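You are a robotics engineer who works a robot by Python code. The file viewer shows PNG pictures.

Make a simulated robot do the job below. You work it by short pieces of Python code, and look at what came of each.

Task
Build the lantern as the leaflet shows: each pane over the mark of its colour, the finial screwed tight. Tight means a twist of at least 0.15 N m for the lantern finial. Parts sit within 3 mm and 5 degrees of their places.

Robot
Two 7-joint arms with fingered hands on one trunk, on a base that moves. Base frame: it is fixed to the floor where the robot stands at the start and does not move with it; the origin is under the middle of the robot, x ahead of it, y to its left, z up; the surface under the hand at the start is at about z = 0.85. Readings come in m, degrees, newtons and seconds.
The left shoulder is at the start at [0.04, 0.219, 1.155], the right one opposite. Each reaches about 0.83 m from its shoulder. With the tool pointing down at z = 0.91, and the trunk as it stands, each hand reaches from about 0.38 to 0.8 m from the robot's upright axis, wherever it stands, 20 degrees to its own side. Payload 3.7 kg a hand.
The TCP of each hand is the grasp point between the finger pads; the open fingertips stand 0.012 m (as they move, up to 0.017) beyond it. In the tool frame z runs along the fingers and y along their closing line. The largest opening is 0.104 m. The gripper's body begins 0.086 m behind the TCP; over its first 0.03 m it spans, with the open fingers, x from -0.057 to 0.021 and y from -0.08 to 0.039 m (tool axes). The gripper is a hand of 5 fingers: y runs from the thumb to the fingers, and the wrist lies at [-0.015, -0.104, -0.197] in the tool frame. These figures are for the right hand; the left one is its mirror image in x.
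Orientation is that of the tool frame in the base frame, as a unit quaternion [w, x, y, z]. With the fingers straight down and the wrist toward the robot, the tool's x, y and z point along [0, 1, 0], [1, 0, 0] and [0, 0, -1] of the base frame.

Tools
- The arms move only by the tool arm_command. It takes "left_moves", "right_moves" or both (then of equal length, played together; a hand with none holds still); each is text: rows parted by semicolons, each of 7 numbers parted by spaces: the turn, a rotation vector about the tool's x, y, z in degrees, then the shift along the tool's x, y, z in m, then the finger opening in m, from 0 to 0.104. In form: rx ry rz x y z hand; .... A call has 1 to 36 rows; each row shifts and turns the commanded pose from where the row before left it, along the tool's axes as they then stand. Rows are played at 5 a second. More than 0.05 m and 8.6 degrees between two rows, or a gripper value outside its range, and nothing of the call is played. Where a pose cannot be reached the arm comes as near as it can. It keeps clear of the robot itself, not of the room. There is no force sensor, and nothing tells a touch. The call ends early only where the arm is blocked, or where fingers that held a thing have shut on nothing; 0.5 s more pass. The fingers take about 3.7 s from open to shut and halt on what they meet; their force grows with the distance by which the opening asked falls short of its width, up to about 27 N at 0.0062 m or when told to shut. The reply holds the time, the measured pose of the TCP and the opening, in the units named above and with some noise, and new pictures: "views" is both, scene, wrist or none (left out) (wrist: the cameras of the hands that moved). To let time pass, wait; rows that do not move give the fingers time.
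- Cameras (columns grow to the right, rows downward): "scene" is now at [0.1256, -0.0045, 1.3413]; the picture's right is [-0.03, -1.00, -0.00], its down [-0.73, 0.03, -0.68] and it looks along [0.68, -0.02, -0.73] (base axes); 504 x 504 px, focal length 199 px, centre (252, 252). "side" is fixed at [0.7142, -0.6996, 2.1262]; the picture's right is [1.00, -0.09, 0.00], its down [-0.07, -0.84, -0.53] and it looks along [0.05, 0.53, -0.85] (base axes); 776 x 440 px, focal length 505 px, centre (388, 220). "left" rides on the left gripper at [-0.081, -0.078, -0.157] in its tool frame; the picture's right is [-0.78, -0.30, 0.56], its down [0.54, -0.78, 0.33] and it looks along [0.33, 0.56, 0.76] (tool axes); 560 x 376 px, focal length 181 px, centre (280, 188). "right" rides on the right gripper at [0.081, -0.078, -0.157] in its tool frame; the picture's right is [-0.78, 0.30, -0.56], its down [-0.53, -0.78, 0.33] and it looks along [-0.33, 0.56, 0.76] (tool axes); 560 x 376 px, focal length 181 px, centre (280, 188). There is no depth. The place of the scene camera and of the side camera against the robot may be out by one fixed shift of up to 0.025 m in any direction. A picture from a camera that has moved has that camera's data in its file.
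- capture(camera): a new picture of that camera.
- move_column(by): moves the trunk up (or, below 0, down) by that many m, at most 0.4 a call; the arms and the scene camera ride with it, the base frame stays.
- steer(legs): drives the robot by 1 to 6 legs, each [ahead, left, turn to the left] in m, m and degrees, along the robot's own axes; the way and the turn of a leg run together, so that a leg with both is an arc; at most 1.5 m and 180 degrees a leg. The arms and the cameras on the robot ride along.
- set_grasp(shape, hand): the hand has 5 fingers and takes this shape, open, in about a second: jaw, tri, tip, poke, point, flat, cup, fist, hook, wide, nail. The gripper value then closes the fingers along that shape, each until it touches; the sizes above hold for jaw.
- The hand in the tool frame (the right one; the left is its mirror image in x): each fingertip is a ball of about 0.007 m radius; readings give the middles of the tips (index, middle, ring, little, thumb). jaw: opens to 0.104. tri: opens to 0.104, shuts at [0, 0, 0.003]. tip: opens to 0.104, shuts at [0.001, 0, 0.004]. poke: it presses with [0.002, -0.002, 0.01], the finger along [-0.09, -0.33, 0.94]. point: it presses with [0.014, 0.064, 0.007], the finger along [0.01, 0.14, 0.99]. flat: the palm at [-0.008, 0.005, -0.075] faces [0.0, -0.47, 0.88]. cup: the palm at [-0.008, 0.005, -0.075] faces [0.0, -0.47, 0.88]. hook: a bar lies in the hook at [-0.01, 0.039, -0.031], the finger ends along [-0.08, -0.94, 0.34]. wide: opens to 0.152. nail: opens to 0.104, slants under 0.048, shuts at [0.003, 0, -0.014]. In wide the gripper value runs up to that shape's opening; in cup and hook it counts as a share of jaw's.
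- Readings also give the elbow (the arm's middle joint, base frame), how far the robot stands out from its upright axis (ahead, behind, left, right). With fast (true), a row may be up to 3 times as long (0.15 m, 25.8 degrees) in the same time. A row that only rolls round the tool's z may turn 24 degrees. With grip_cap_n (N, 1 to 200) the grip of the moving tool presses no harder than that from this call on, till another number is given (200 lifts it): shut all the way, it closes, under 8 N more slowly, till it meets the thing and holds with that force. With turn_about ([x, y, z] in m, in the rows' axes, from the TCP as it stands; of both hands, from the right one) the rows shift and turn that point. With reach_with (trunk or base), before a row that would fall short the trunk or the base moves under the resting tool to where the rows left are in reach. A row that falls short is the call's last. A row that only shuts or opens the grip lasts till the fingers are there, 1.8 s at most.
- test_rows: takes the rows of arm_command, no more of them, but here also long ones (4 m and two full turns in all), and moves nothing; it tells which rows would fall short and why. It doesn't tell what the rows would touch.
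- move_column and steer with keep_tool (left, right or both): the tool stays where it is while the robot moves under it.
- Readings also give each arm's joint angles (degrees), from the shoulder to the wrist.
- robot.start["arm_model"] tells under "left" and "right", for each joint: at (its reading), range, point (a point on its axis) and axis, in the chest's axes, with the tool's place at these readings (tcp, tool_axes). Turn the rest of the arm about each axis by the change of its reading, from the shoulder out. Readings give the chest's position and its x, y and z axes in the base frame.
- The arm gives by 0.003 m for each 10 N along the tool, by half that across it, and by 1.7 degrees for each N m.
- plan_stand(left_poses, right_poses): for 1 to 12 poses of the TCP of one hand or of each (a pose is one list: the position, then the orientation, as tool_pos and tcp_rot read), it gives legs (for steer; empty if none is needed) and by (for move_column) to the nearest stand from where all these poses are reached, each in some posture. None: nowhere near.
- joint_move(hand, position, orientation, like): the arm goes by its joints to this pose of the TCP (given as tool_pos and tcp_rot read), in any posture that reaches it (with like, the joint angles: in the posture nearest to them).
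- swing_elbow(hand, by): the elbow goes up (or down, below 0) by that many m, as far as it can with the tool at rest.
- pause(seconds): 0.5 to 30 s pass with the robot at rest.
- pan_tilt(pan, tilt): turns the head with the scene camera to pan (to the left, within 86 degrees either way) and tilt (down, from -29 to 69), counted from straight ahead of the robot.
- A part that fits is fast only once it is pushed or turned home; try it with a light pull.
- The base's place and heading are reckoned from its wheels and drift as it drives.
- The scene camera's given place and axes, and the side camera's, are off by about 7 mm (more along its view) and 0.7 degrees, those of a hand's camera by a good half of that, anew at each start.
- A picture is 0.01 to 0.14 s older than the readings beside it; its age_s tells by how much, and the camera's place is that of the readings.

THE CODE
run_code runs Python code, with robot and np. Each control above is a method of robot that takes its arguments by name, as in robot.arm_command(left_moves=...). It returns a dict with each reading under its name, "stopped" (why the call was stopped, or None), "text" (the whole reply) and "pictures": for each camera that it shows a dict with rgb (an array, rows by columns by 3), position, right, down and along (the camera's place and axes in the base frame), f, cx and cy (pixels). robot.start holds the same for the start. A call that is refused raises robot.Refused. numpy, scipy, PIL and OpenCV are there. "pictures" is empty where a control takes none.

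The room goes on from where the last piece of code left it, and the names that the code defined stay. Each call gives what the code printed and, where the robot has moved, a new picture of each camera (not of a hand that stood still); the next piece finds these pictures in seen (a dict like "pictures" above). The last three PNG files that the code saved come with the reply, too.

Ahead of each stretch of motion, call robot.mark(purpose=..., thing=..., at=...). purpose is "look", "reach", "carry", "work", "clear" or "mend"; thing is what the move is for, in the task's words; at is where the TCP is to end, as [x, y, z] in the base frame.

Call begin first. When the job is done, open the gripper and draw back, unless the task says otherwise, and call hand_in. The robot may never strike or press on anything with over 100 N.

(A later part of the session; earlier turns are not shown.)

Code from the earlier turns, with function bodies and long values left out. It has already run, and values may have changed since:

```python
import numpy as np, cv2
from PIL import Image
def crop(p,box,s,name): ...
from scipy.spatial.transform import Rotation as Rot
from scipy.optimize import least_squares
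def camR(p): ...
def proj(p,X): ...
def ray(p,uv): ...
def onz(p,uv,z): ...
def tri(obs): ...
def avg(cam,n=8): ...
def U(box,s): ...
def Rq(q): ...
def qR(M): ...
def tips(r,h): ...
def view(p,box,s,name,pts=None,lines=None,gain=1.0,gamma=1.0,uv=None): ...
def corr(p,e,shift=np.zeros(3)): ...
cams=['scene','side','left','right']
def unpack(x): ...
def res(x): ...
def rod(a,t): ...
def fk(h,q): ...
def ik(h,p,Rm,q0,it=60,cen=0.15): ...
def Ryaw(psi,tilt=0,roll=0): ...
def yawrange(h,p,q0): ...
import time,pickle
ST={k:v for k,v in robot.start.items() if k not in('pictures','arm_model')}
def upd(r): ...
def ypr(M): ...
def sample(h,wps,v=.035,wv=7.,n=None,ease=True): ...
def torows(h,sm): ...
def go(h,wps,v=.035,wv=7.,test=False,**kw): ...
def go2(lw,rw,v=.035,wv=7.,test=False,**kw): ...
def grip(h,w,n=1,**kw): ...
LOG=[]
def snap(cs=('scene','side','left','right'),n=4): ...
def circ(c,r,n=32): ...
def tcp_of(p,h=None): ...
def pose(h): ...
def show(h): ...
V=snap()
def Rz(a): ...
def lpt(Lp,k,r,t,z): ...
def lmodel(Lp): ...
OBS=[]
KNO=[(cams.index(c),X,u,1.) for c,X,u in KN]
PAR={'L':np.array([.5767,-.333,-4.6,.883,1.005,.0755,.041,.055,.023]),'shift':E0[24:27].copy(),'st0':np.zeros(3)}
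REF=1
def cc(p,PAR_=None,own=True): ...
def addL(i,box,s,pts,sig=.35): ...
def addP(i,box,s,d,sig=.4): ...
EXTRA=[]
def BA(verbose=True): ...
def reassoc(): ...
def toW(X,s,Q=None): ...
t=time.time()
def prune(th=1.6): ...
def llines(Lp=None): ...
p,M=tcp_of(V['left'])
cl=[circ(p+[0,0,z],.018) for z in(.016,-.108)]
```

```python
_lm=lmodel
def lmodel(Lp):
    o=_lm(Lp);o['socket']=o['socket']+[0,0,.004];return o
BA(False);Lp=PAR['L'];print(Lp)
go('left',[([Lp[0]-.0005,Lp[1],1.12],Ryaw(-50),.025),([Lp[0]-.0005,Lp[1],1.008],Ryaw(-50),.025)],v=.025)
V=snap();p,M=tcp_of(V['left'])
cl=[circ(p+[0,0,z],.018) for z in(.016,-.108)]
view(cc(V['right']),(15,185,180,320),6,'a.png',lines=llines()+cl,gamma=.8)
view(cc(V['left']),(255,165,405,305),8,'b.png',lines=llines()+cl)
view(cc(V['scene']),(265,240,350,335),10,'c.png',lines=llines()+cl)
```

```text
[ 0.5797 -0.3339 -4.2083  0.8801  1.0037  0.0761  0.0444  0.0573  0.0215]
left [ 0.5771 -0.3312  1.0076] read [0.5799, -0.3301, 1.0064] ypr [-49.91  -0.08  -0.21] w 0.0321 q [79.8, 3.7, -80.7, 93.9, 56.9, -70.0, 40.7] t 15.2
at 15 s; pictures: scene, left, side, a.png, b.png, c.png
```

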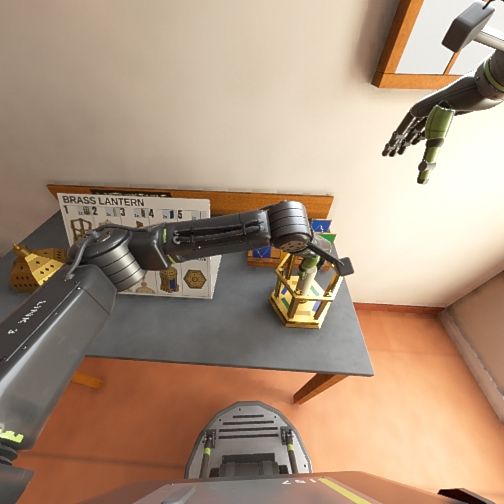

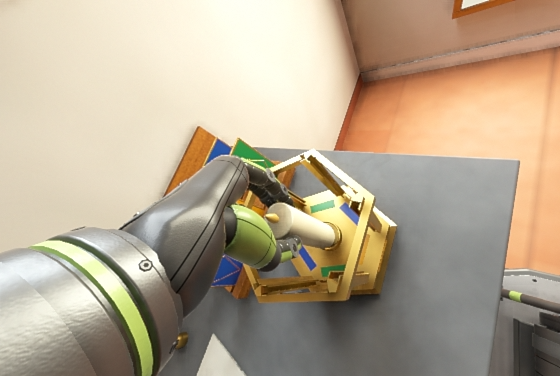

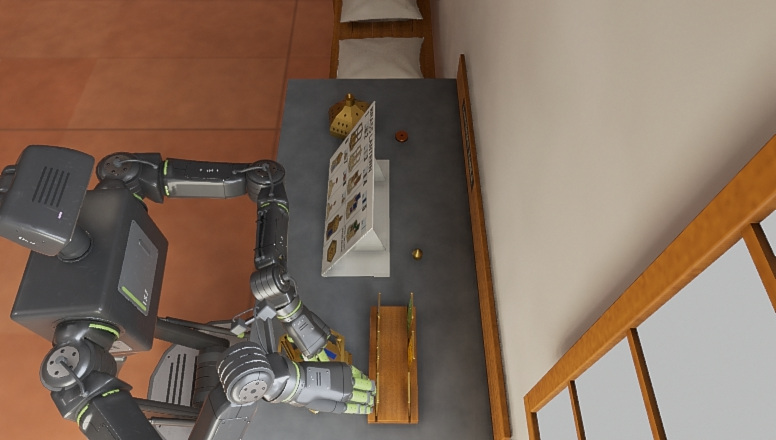

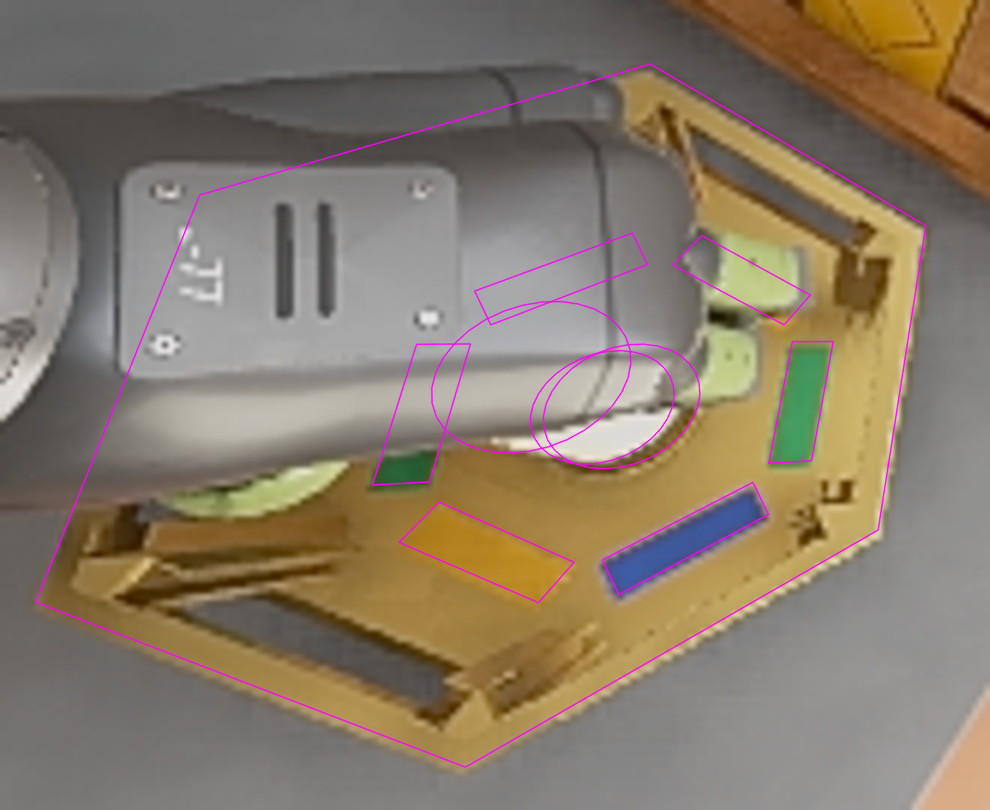

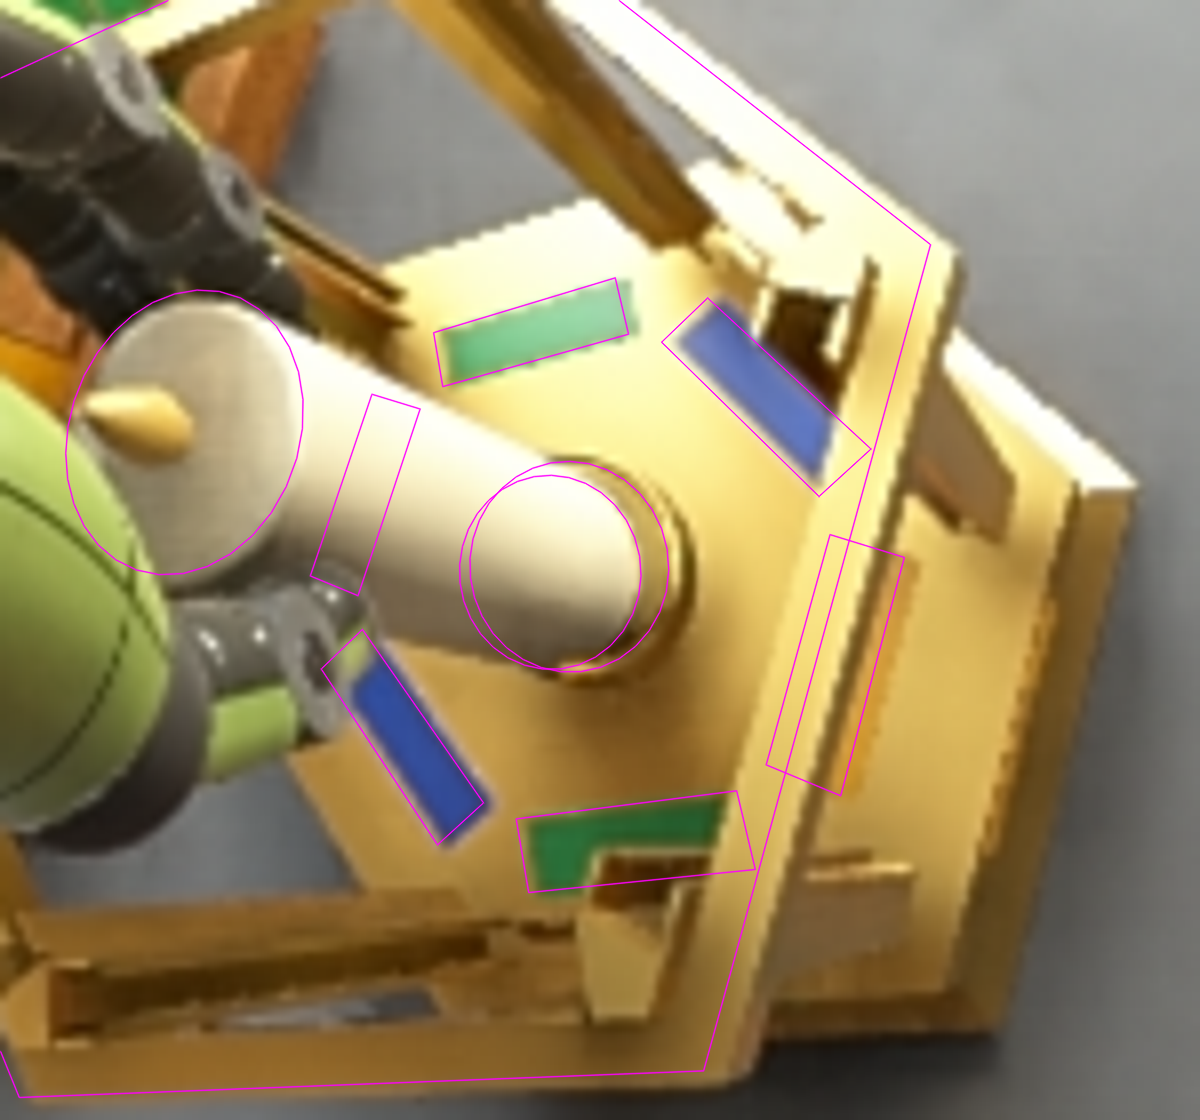

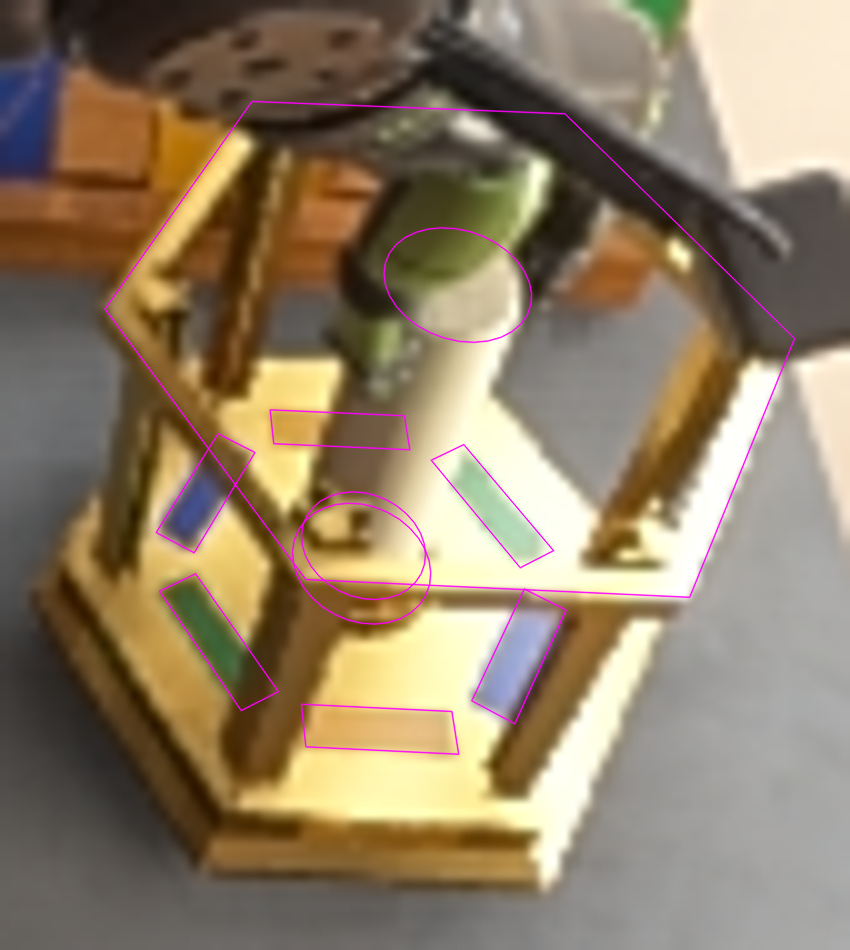

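```python
print(ST['text'])
print([(p['id'],p['cam'],p['position']) for p in LOG[14:]])
view(V['left'],(240,140,405,310),7,'a.png',gamma=1.3)
view(V['left'],(240,255,360,310),11,'b.png')
```

```text
time: 15.2
left_tool_pos: [0.5799, -0.3301, 1.0064]
left_tcp_rot: [0.0, 0.939, 0.344, -0.001]
left_width: 0.0321
left_shape: tri
left_fingertips: [[-0.0074, 0.0225, 0.0048], [0.0089, 0.0225, 0.0025], [0.0252, -0.0041, -0.0653], [0.0368, -0.0067, -0.0699], [0.0001, -0.0217, 0.0031]]
left_joint angles: [79.8, 3.7, -80.7, 93.9, 56.9, -70.0, 40.7]
left_elbow: [0.4922, 0.0479, 1.1612]
right_tool_pos: [0.6521, -0.477, 1.2495]
right_tcp_rot: [-0.001, 0.704, 0.71, 0.0]
right_width: 0.1035
right_shape: jaw
right_fingertips: [[0.0062, 0.0585, 0.0025], [-0.0108, 0.0586, 0.0038], [-0.0278, 0.0593, 0.0003], [-0.0427, 0.057, -0.0186], [-0.0008, -0.0585, 0.0015]]
right_joint angles: [92.8, 51.2, -46.3, 94.7, -110.2, 106.3, -147.6]
right_elbow: [0.3923, -0.6284, 1.2404]
left joints allow a turn about the tool's z of: [100.0, -90.0]
trunk travel left (down, up): [-0.453, 0.019]
robot x, y, heading: [0.1391, -0.1728, 0.4]
stands out: [0.586, 0.304, 0.279, 0.538]
chest position: [0.1429, -0.1749, 1.2141]
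chest axes: [[1.0, 0.008, -0.0029], [-0.008, 1.0, 0.0019], [0.0029, -0.0018, 1.0]]
head pan, tilt: [-2.0, 47.2]
[(14, 'scene', array([ 0.2664, -0.1786,  1.4016])), (15, 'side', array([ 0.7141, -0.6997,  2.1262])), (16, 'left', array([ 0.4588, -0.2934,  1.3085])), (17, 'right', array([ 0.5737, -0.3969,  1.4068])), (18, 'scene', array([ 0.2655, -0.1774,  1.4007])), (19, 'side', array([ 0.7141, -0.6997,  2.1262])), (20, 'left', array([ 0.4651, -0.3233,  1.1652])), (21, 'right', array([ 0.5726, -0.3963,  1.4069]))]
at 15 s; pictures: a.png, b.png
```

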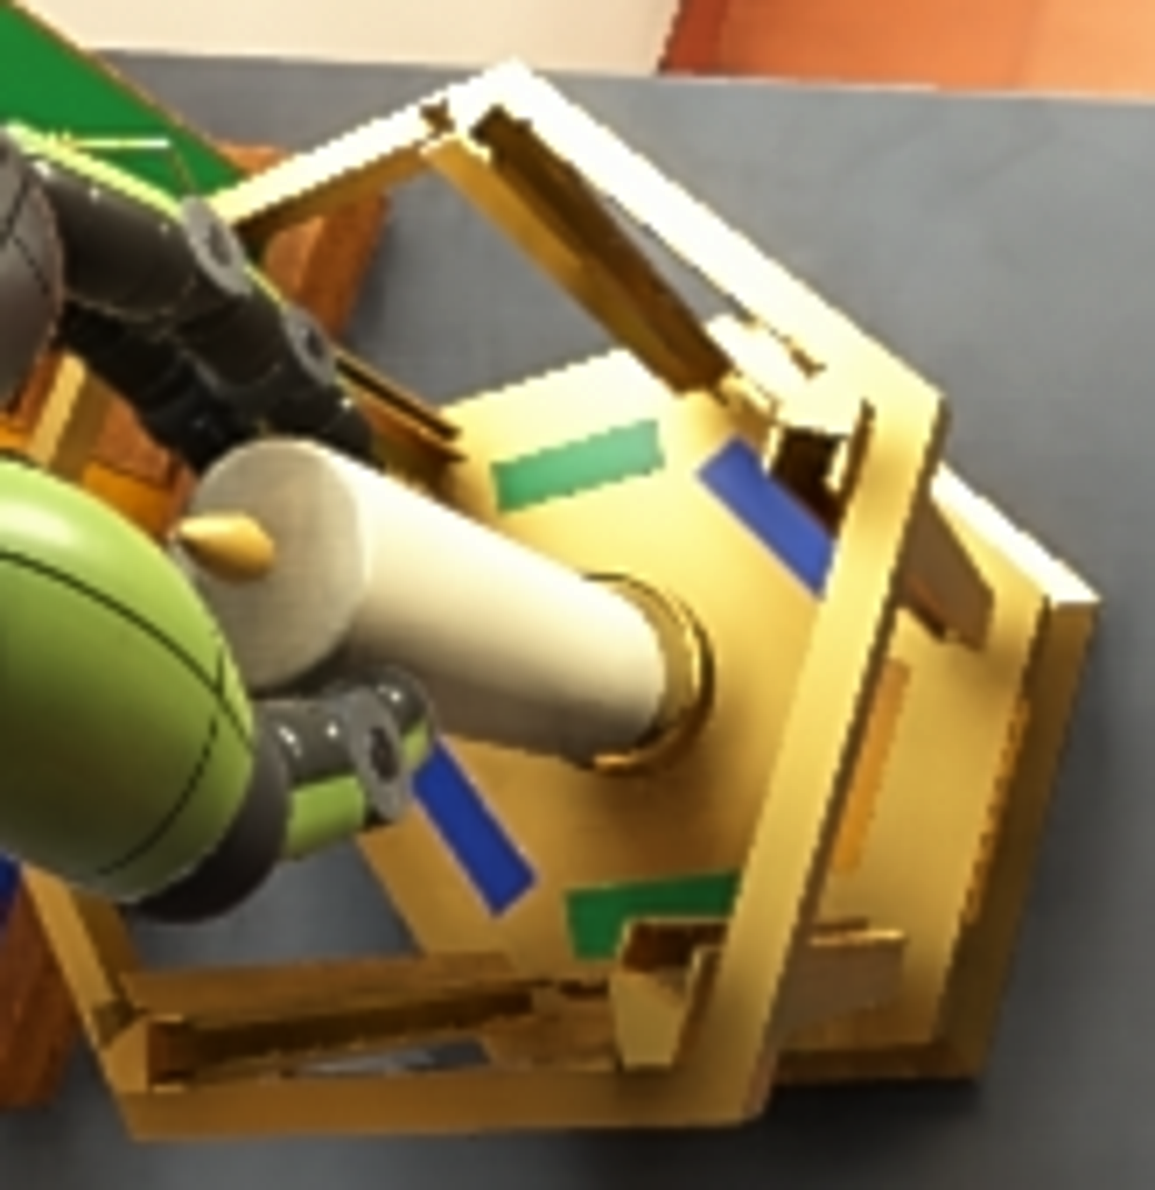

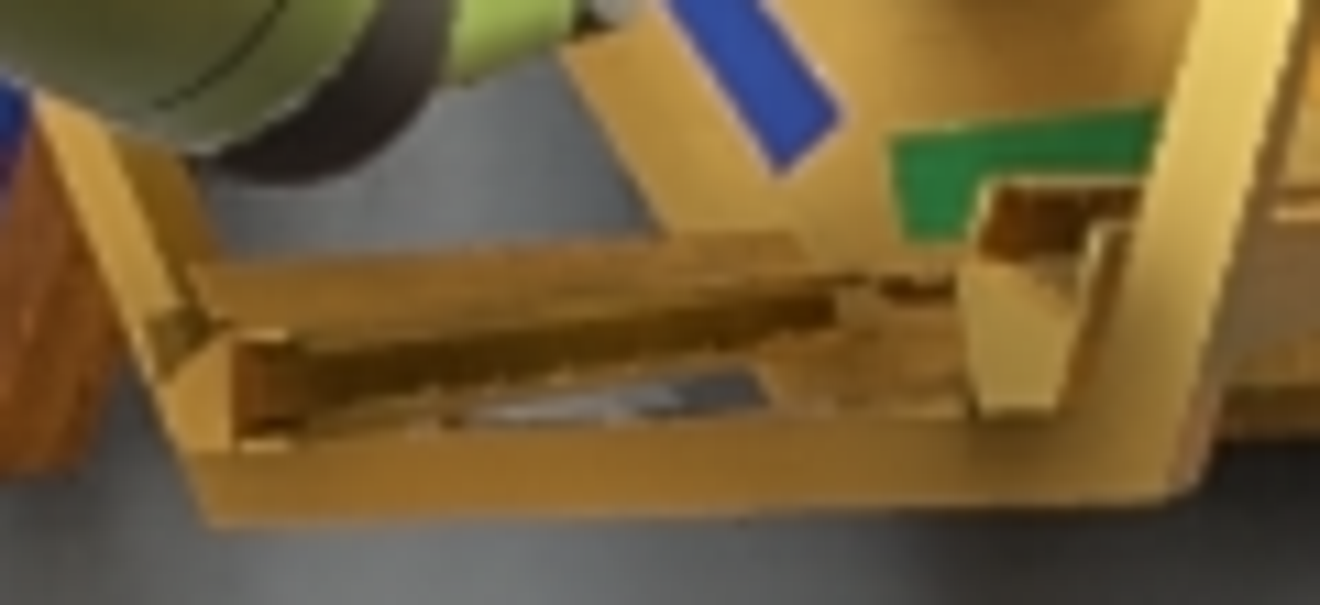

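```python
addL(20,(240,140),7,[(515,58),(940,398),(745,1120),(133,1140),(490,466),(656,418),(665,466),(502,513),(737,436),(696,472),(537,881),(497,916),(565,892),(577,958),(912,664),(856,874)])
import inspect
ISIG=np.r_[[.001]*3,[np.radians(.08)]*3]
def BA(verbose=True):
    ids=sorted({o[0] for o in OBS})
    for i in ids:
        if LOG[i]['cam']!='side':PAR.setdefault('i%d'%i,np.zeros(6))
    keys=[k for k in PAR if k[0]!='i' or int(k[1:]) in ids];sl={};n=0
    for k in keys:sl[k]=slice(n,n+len(PAR[k]));n+=len(PAR[k])
    x0=np.concatenate([PAR[k] for k in keys])
    G={i:[o for o in OBS if o[0]==i] for i in ids}
    def res(x):
        Q={k:x[sl[k]] for k in keys};m=lmodel(Q['L']);o=[]
        for i,g in G.items():
            X=np.array([m[a[1]] if a[1] in m else Q['p'+a[1]] for a in g])
            o.append(((proj(cc(LOG[i],Q),X)-[a[2] for a in g])/np.array([a[3] for a in g])[:,None]).ravel())
        for i,X,u,s in KNO:o.append((proj(cc(LOG[i],Q,False),toW(X,LOG[i]['stand'],Q))[0]-u)/s)
        for c in cams:
            k=1 if c in('scene','side') else .6
            o.append(Q['e'+c]/np.r_[[.005*k]*3,[np.radians(.5)*k]*3])
        o.append(Q['shift']/.015)
        for k in keys:
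            if k[0]=='i':o.append(Q[k]/ISIG)
            if k[:2]=='st':o.append(Q[k]/[.005,.005,.01])
        for f in EXTRA:o.append(np.ravel(f(Q)))
        return np.concatenate(o)
    xs=np.full(n,.001);xs[sl['L'].start+2]=.1
    s=least_squares(res,x0,loss='soft_l1',f_scale=2,x_scale=xs,max_nfev=15)
    sd_=np.sqrt(np.diag(np.linalg.pinv(s.jac.T@s.jac)))
    for k in keys:PAR[k]=s.x[sl[k]]
    if verbose:
        print('rms',np.std(s.fun))
        for k in keys:
            if k[0] not in 'ip':print(k,PAR[k],'+-',sd_[sl[k]])
BA(False);reassoc();BA()
for k in PAR:
    if k[0]=='i':print(k,PAR[k]*1000)
def tcp_true(p):
    q=corr(p,PAR.get('i%d'%p['id'],np.zeros(6)));return tcp_of(q,p['cam'])
print(tcp_true(LOG[20])[0],tcp_true(LOG[16])[0])
p,M=tcp_true(LOG[20]);cl=[circ(p+M@[0,0,z],.018) for z in(-.016,.108)]
view(cc(V['left']),(240,140,405,310),7,'a.png',lines=llines()+cl)
def topview(p,z,name,half=.1,s=5000,k=0,c=(0,0),gamma=1):
    Lp=PAR['L'];n=int(2*half*s)
    src=proj(p,[lpt(Lp,k,c[0]+a*half,c[1]+b*half,z) for a,b in[(1,1),(1,-1),(-1,-1),(-1,1)]])
    H=cv2.getPerspectiveTransform(np.float32(src-.5),np.float32([[0,0],[n,0],[n,n],[0,n]])-.5)
    im=cv2.warpPerspective(p['rgb'],H,(n,n),flags=cv2.INTER_CUBIC);im=(255*(im/255.)**gamma).astype(np.uint8)
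    if name:Image.fromarray(im).save(name)
    return im
topview(cc(LOG[20]),PAR['L'][4]+.003,'b.png');topview(cc(LOG[17]),PAR['L'][4]+.003,'c.png');
```

```text
3 ring5 ring5 1.3464202222341493
13 m42 m42 1.416213711311656
rms 0.7192323418720092
L [ 0.5789 -0.3337 -4.2906  0.8803  1.0039  0.076   0.0444  0.0573  0.0215] +- [0.0012 0.0009 0.1601 0.0021 0.0017 0.0003 0.0002 0.0002 0.0001]
shift [0.0098 0.002  0.0152] +- [0.0041 0.0041 0.0041]
st0 [-0.0001 -0.0008  0.0023] +- [0.0011 0.0011 0.0019]
escene [-0.0009  0.0018  0.0011  0.0008  0.0064 -0.0059] +- [0.0039 0.004  0.0039 0.0033 0.0032 0.0023]
eside [ 0.0016 -0.0014 -0.0034 -0.001  -0.0015 -0.0015] +- [0.0041 0.0039 0.0042 0.0024 0.0029 0.0029]
eleft [-0.0049 -0.0001 -0.0035  0.0048 -0.0037 -0.0093] +- [0.0009 0.0009 0.0014 0.0022 0.0021 0.0023]
eright [ 0.0022  0.0005  0.0024  0.0028 -0.002   0.0034] +- [0.0009 0.0009 0.0014 0.0023 0.0018 0.0022]
i0 [-0.4247 -0.376  -0.046   0.6933 -0.2928 -1.2636]
i2 [ 0.4741 -0.2576 -0.2769  0.5925  0.3509 -0.2284]
i3 [-0.1858 -0.5098  0.6406  0.3147 -0.427   1.2814]
i12 [-0.2383  0.4085 -0.7959  0.1522 -0.2076  0.2842]
i13 [ 0.2666  0.9521 -0.1192 -0.4458  0.0506 -0.9916]
i14 [ 0.2152 -0.1952 -0.1949  0.0552  0.2898  1.0357]
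i16 [ 0.9836  0.0813  0.149   0.1393  0.3882 -0.2637]
i17 [-0.4838  0.3403 -0.1847  0.0269 -0.0442  0.032 ]
i20 [-1.0698  0.0838  0.6468 -0.7261 -0.511  -0.2968]
[ 0.5784 -0.3308  1.0077] [ 0.5707 -0.3004  1.1505]
at 15 s; pictures: a.png, b.png, c.png
```

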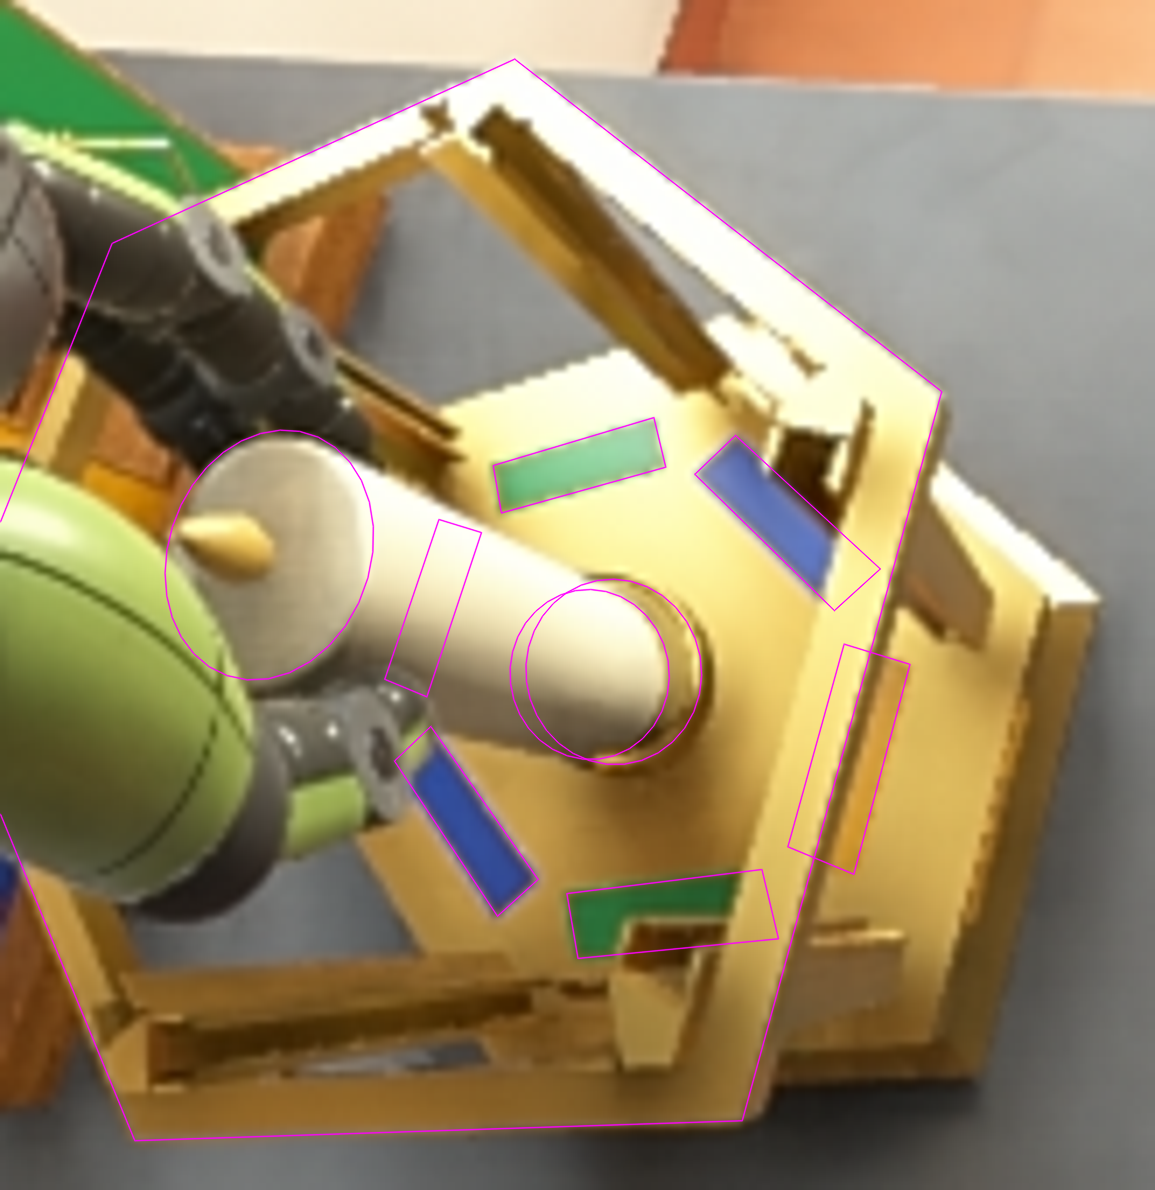

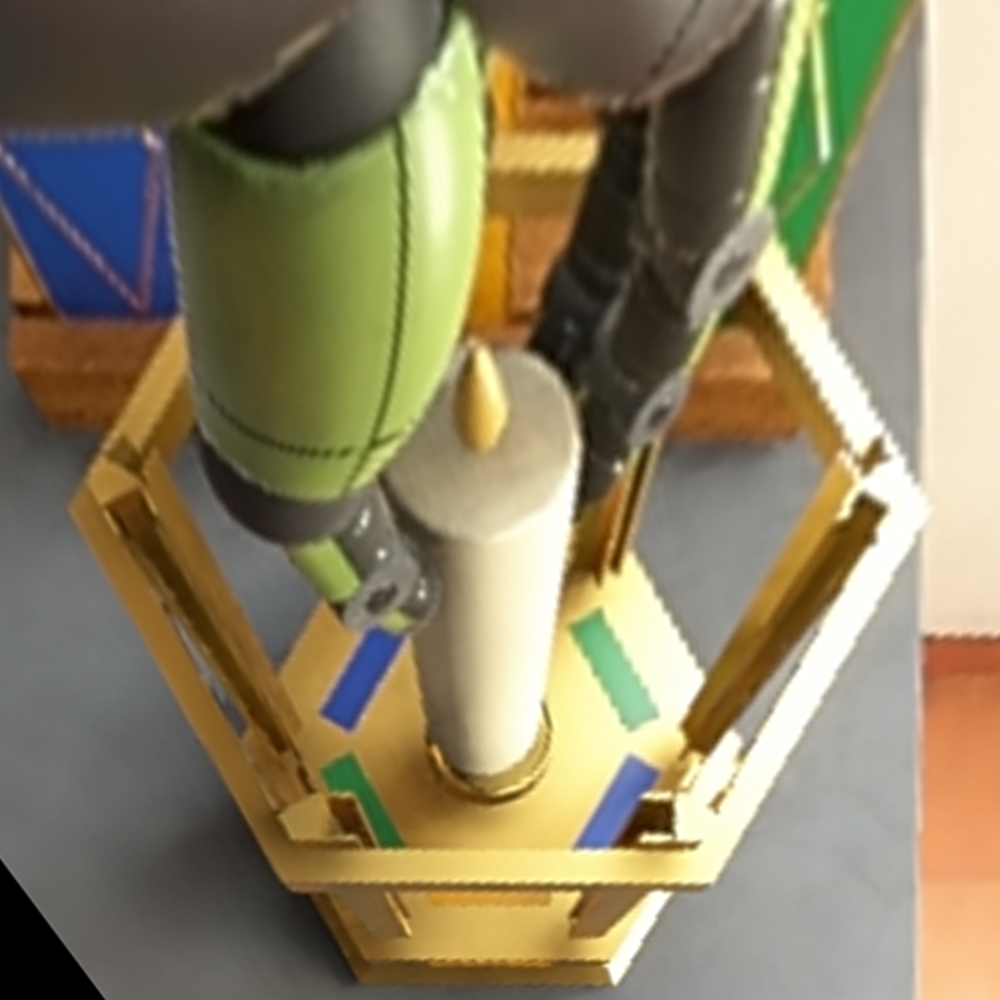

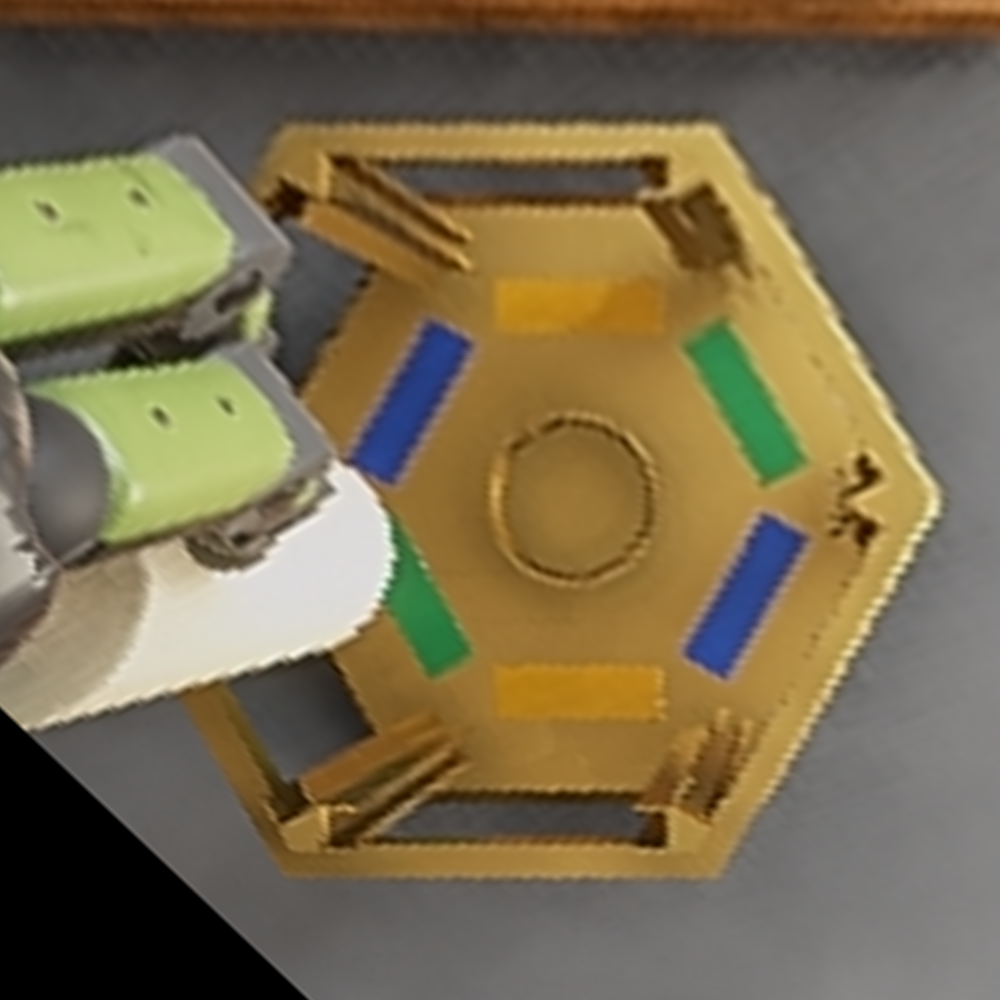

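```python
p,M=pose('left');pt,Mt=tcp_true(LOG[20]);foot=pt+Mt@[0,0,.108]+[.0005,0,0];d=np.r_[PAR['L'][:2]-foot[:2],0];print(d)
go('left',[(p+d+[0,0,-.007],M,.025),(p+d+[0,0,-.0215],M,.025)],v=.006)
V=snap();print(ST['left_fingertips'])
view(cc(V['left']),(240,140,415,320),6,'a.png',lines=llines())
view(V['left'],(300,210,360,270),14,'b.png')
view(cc(V['scene']),(265,240,350,335),10,'c.png')
```

```text
[ 0.0002 -0.0026  0.    ]
left [ 0.5783 -0.3358  0.989 ] read [0.5781, -0.3359, 0.9884] ypr [-49.9   -0.18  -0.16] w 0.0322 q [78.0, 3.0, -81.9, 92.9, 54.8, -68.5, 40.8] t 16.6
[[-0.0074, 0.0225, 0.0048], [0.0089, 0.0225, 0.0025], [0.0252, -0.0041, -0.0653], [0.0368, -0.0067, -0.0699], [-0.0005, -0.0223, 0.0023]]
at 17 s; pictures: scene, left, side, a.png, b.png, c.png
```

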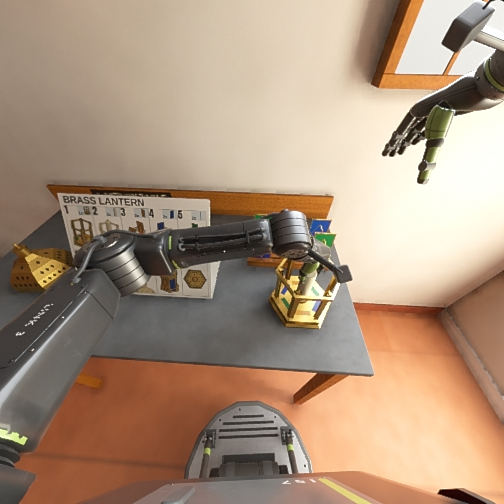

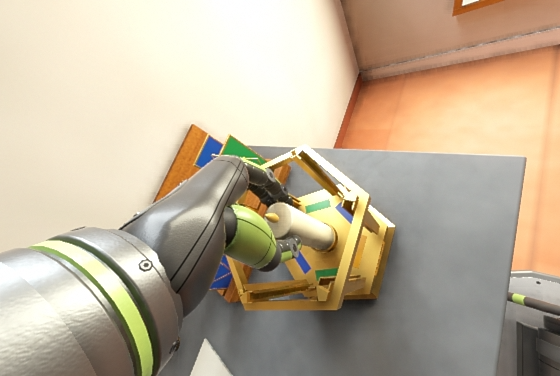

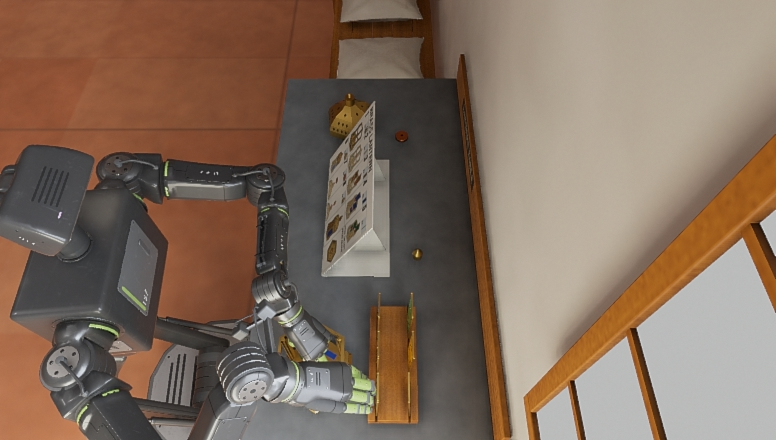

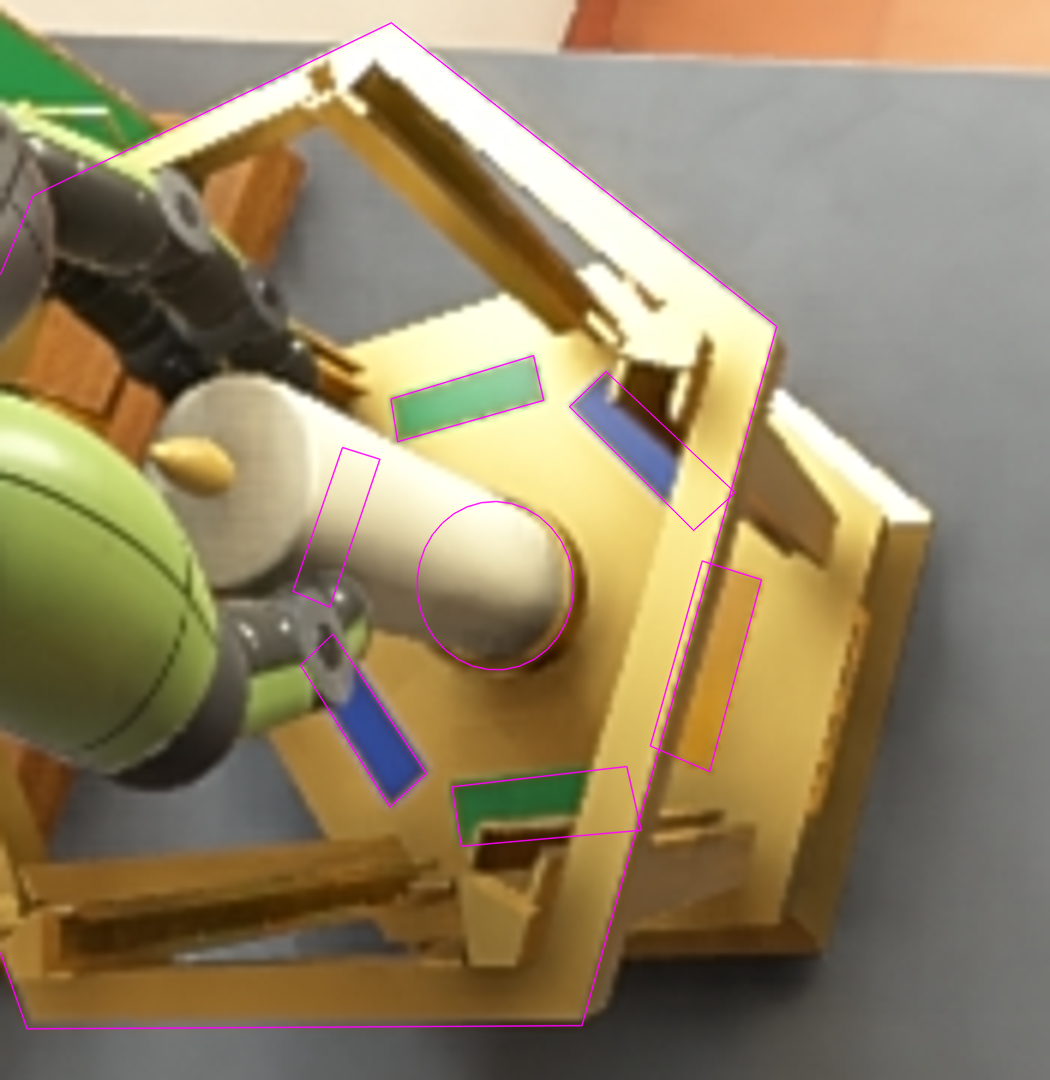

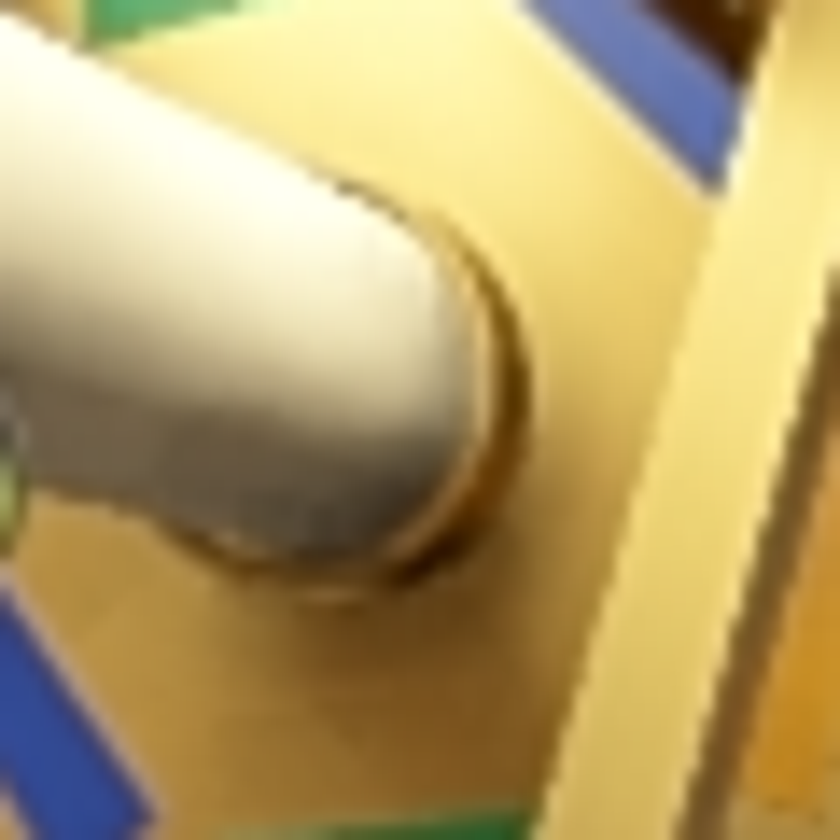

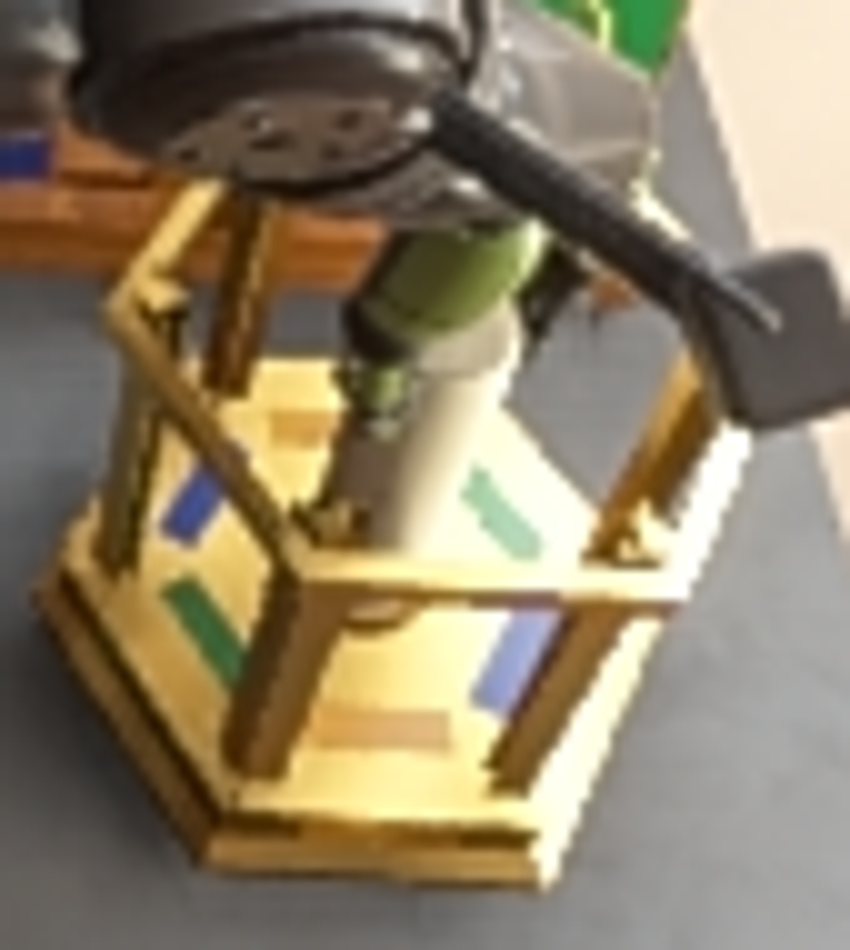

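```python
def rel(h,d,w,v=.01,rot=None,**kw):
    p,M=pose(h);return go(h,[(p+np.array(d),M if rot is None else rot@M,w)],v=v,**kw)
robot.mark(purpose='work',thing='candle',at=[.579,-.334,.987])
rel('left',[0,.001,-.003],.025,v=.002)
V=snap(('left',))
view(cc(V['left']),(240,140,415,320),6,'a.png',lines=llines()+[circ([*PAR['L'][:2],1.003],.0175)])
```

```text
left [ 0.578  -0.335   0.9897] read [0.5782, -0.3356, 0.9862] ypr [-49.9   -0.45  -0.04] w 0.0324 q [77.8, 3.1, -82.0, 93.0, 54.5, -68.3, 40.8] t 17.5
at 18 s; pictures: scene, side, a.png
```

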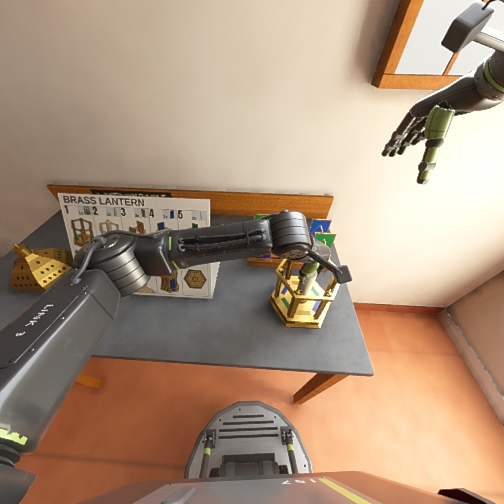

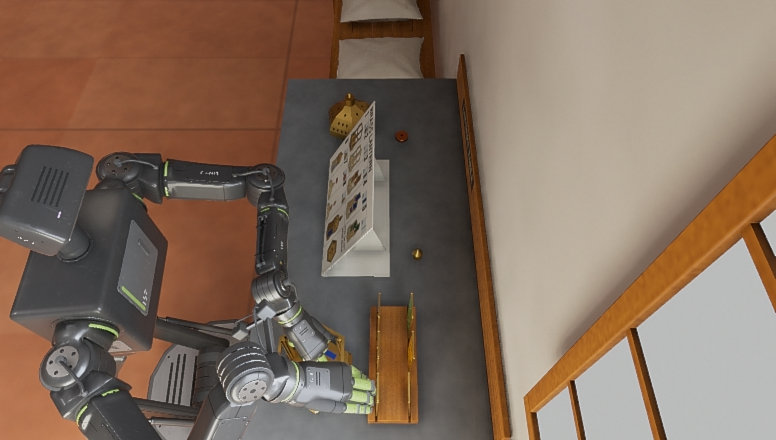

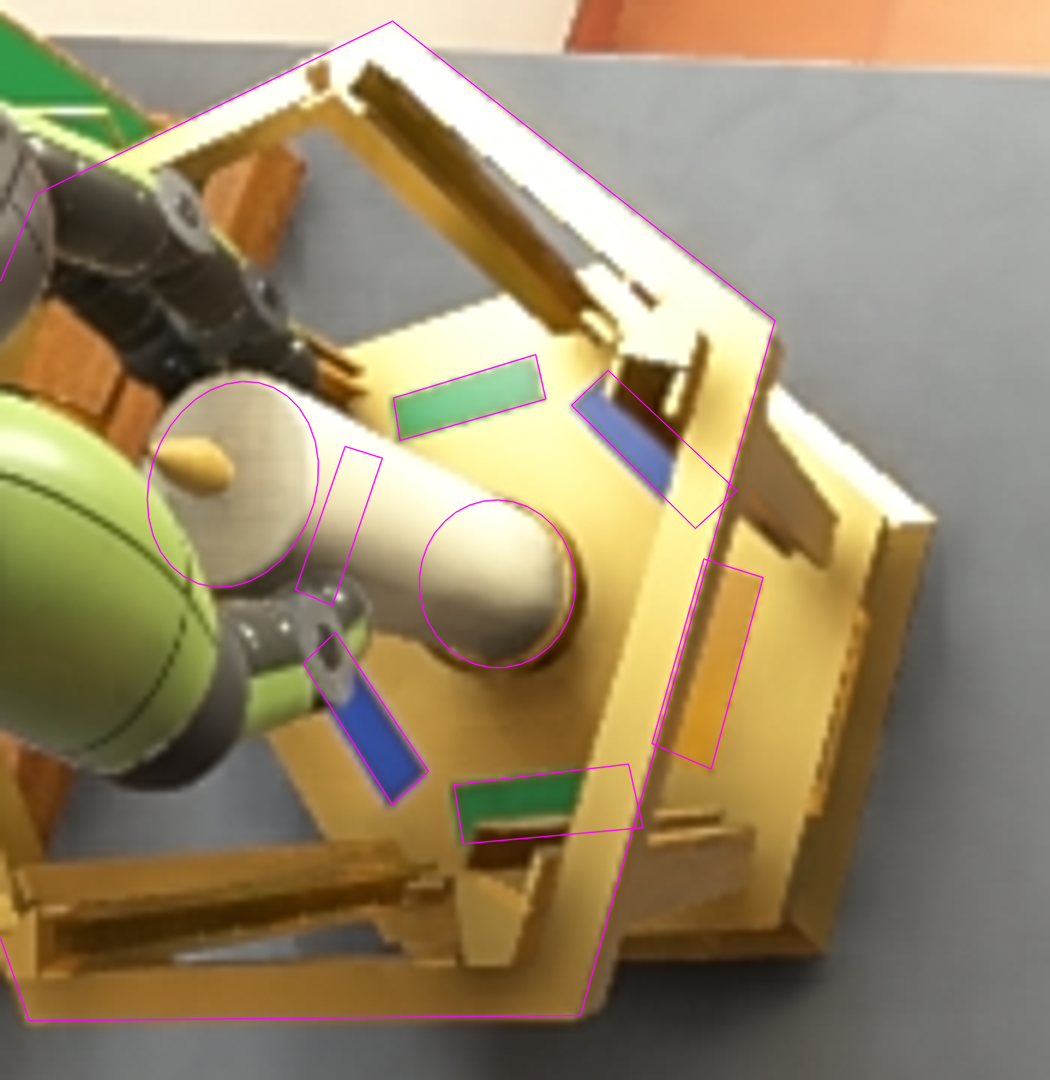

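```python
robot.mark(purpose='clear',thing='candle',at=[.50,.04,1.09])
r=upd(robot.arm_command(left_moves='0 0 0 0 0 -0.003 0.056;0 0 0 0 0 0 0.056;0 0 0 0 0 0 0.056;0 0 0 0 0 0 0.056'));show('left')
p,M=pose('left')
if ST['left_width']>.045:
    go('left',[(p+[0,0,.06],M,.056,.02),([.54,-.22,1.09],M,.056),([.50,.04,1.09],Ryaw(-50),.056)],v=.04)
V=snap()
view(cc(V['right']),(15,185,180,320),6,'a.png',lines=llines()+[circ([*PAR['L'][:2],1.004],.0175)],gamma=.8)
```

```text
left [ 0.5776 -0.3349  0.9876] read [0.5784, -0.3343, 0.9854] ypr [-49.89  -0.1   -0.15] w 0.0557 q [77.7, 3.2, -82.1, 93.0, 54.5, -68.5, 40.9] t 18.8
left [0.5021 0.0415 1.0891] read [0.5047, 0.0417, 1.0886] ypr [-50.31   0.01   0.24] w 0.0558 q [73.5, 75.1, -55.4, 131.0, 95.6, -69.9, 5.3] t 23.0
at 23 s; pictures: scene, left, side, a.png
```

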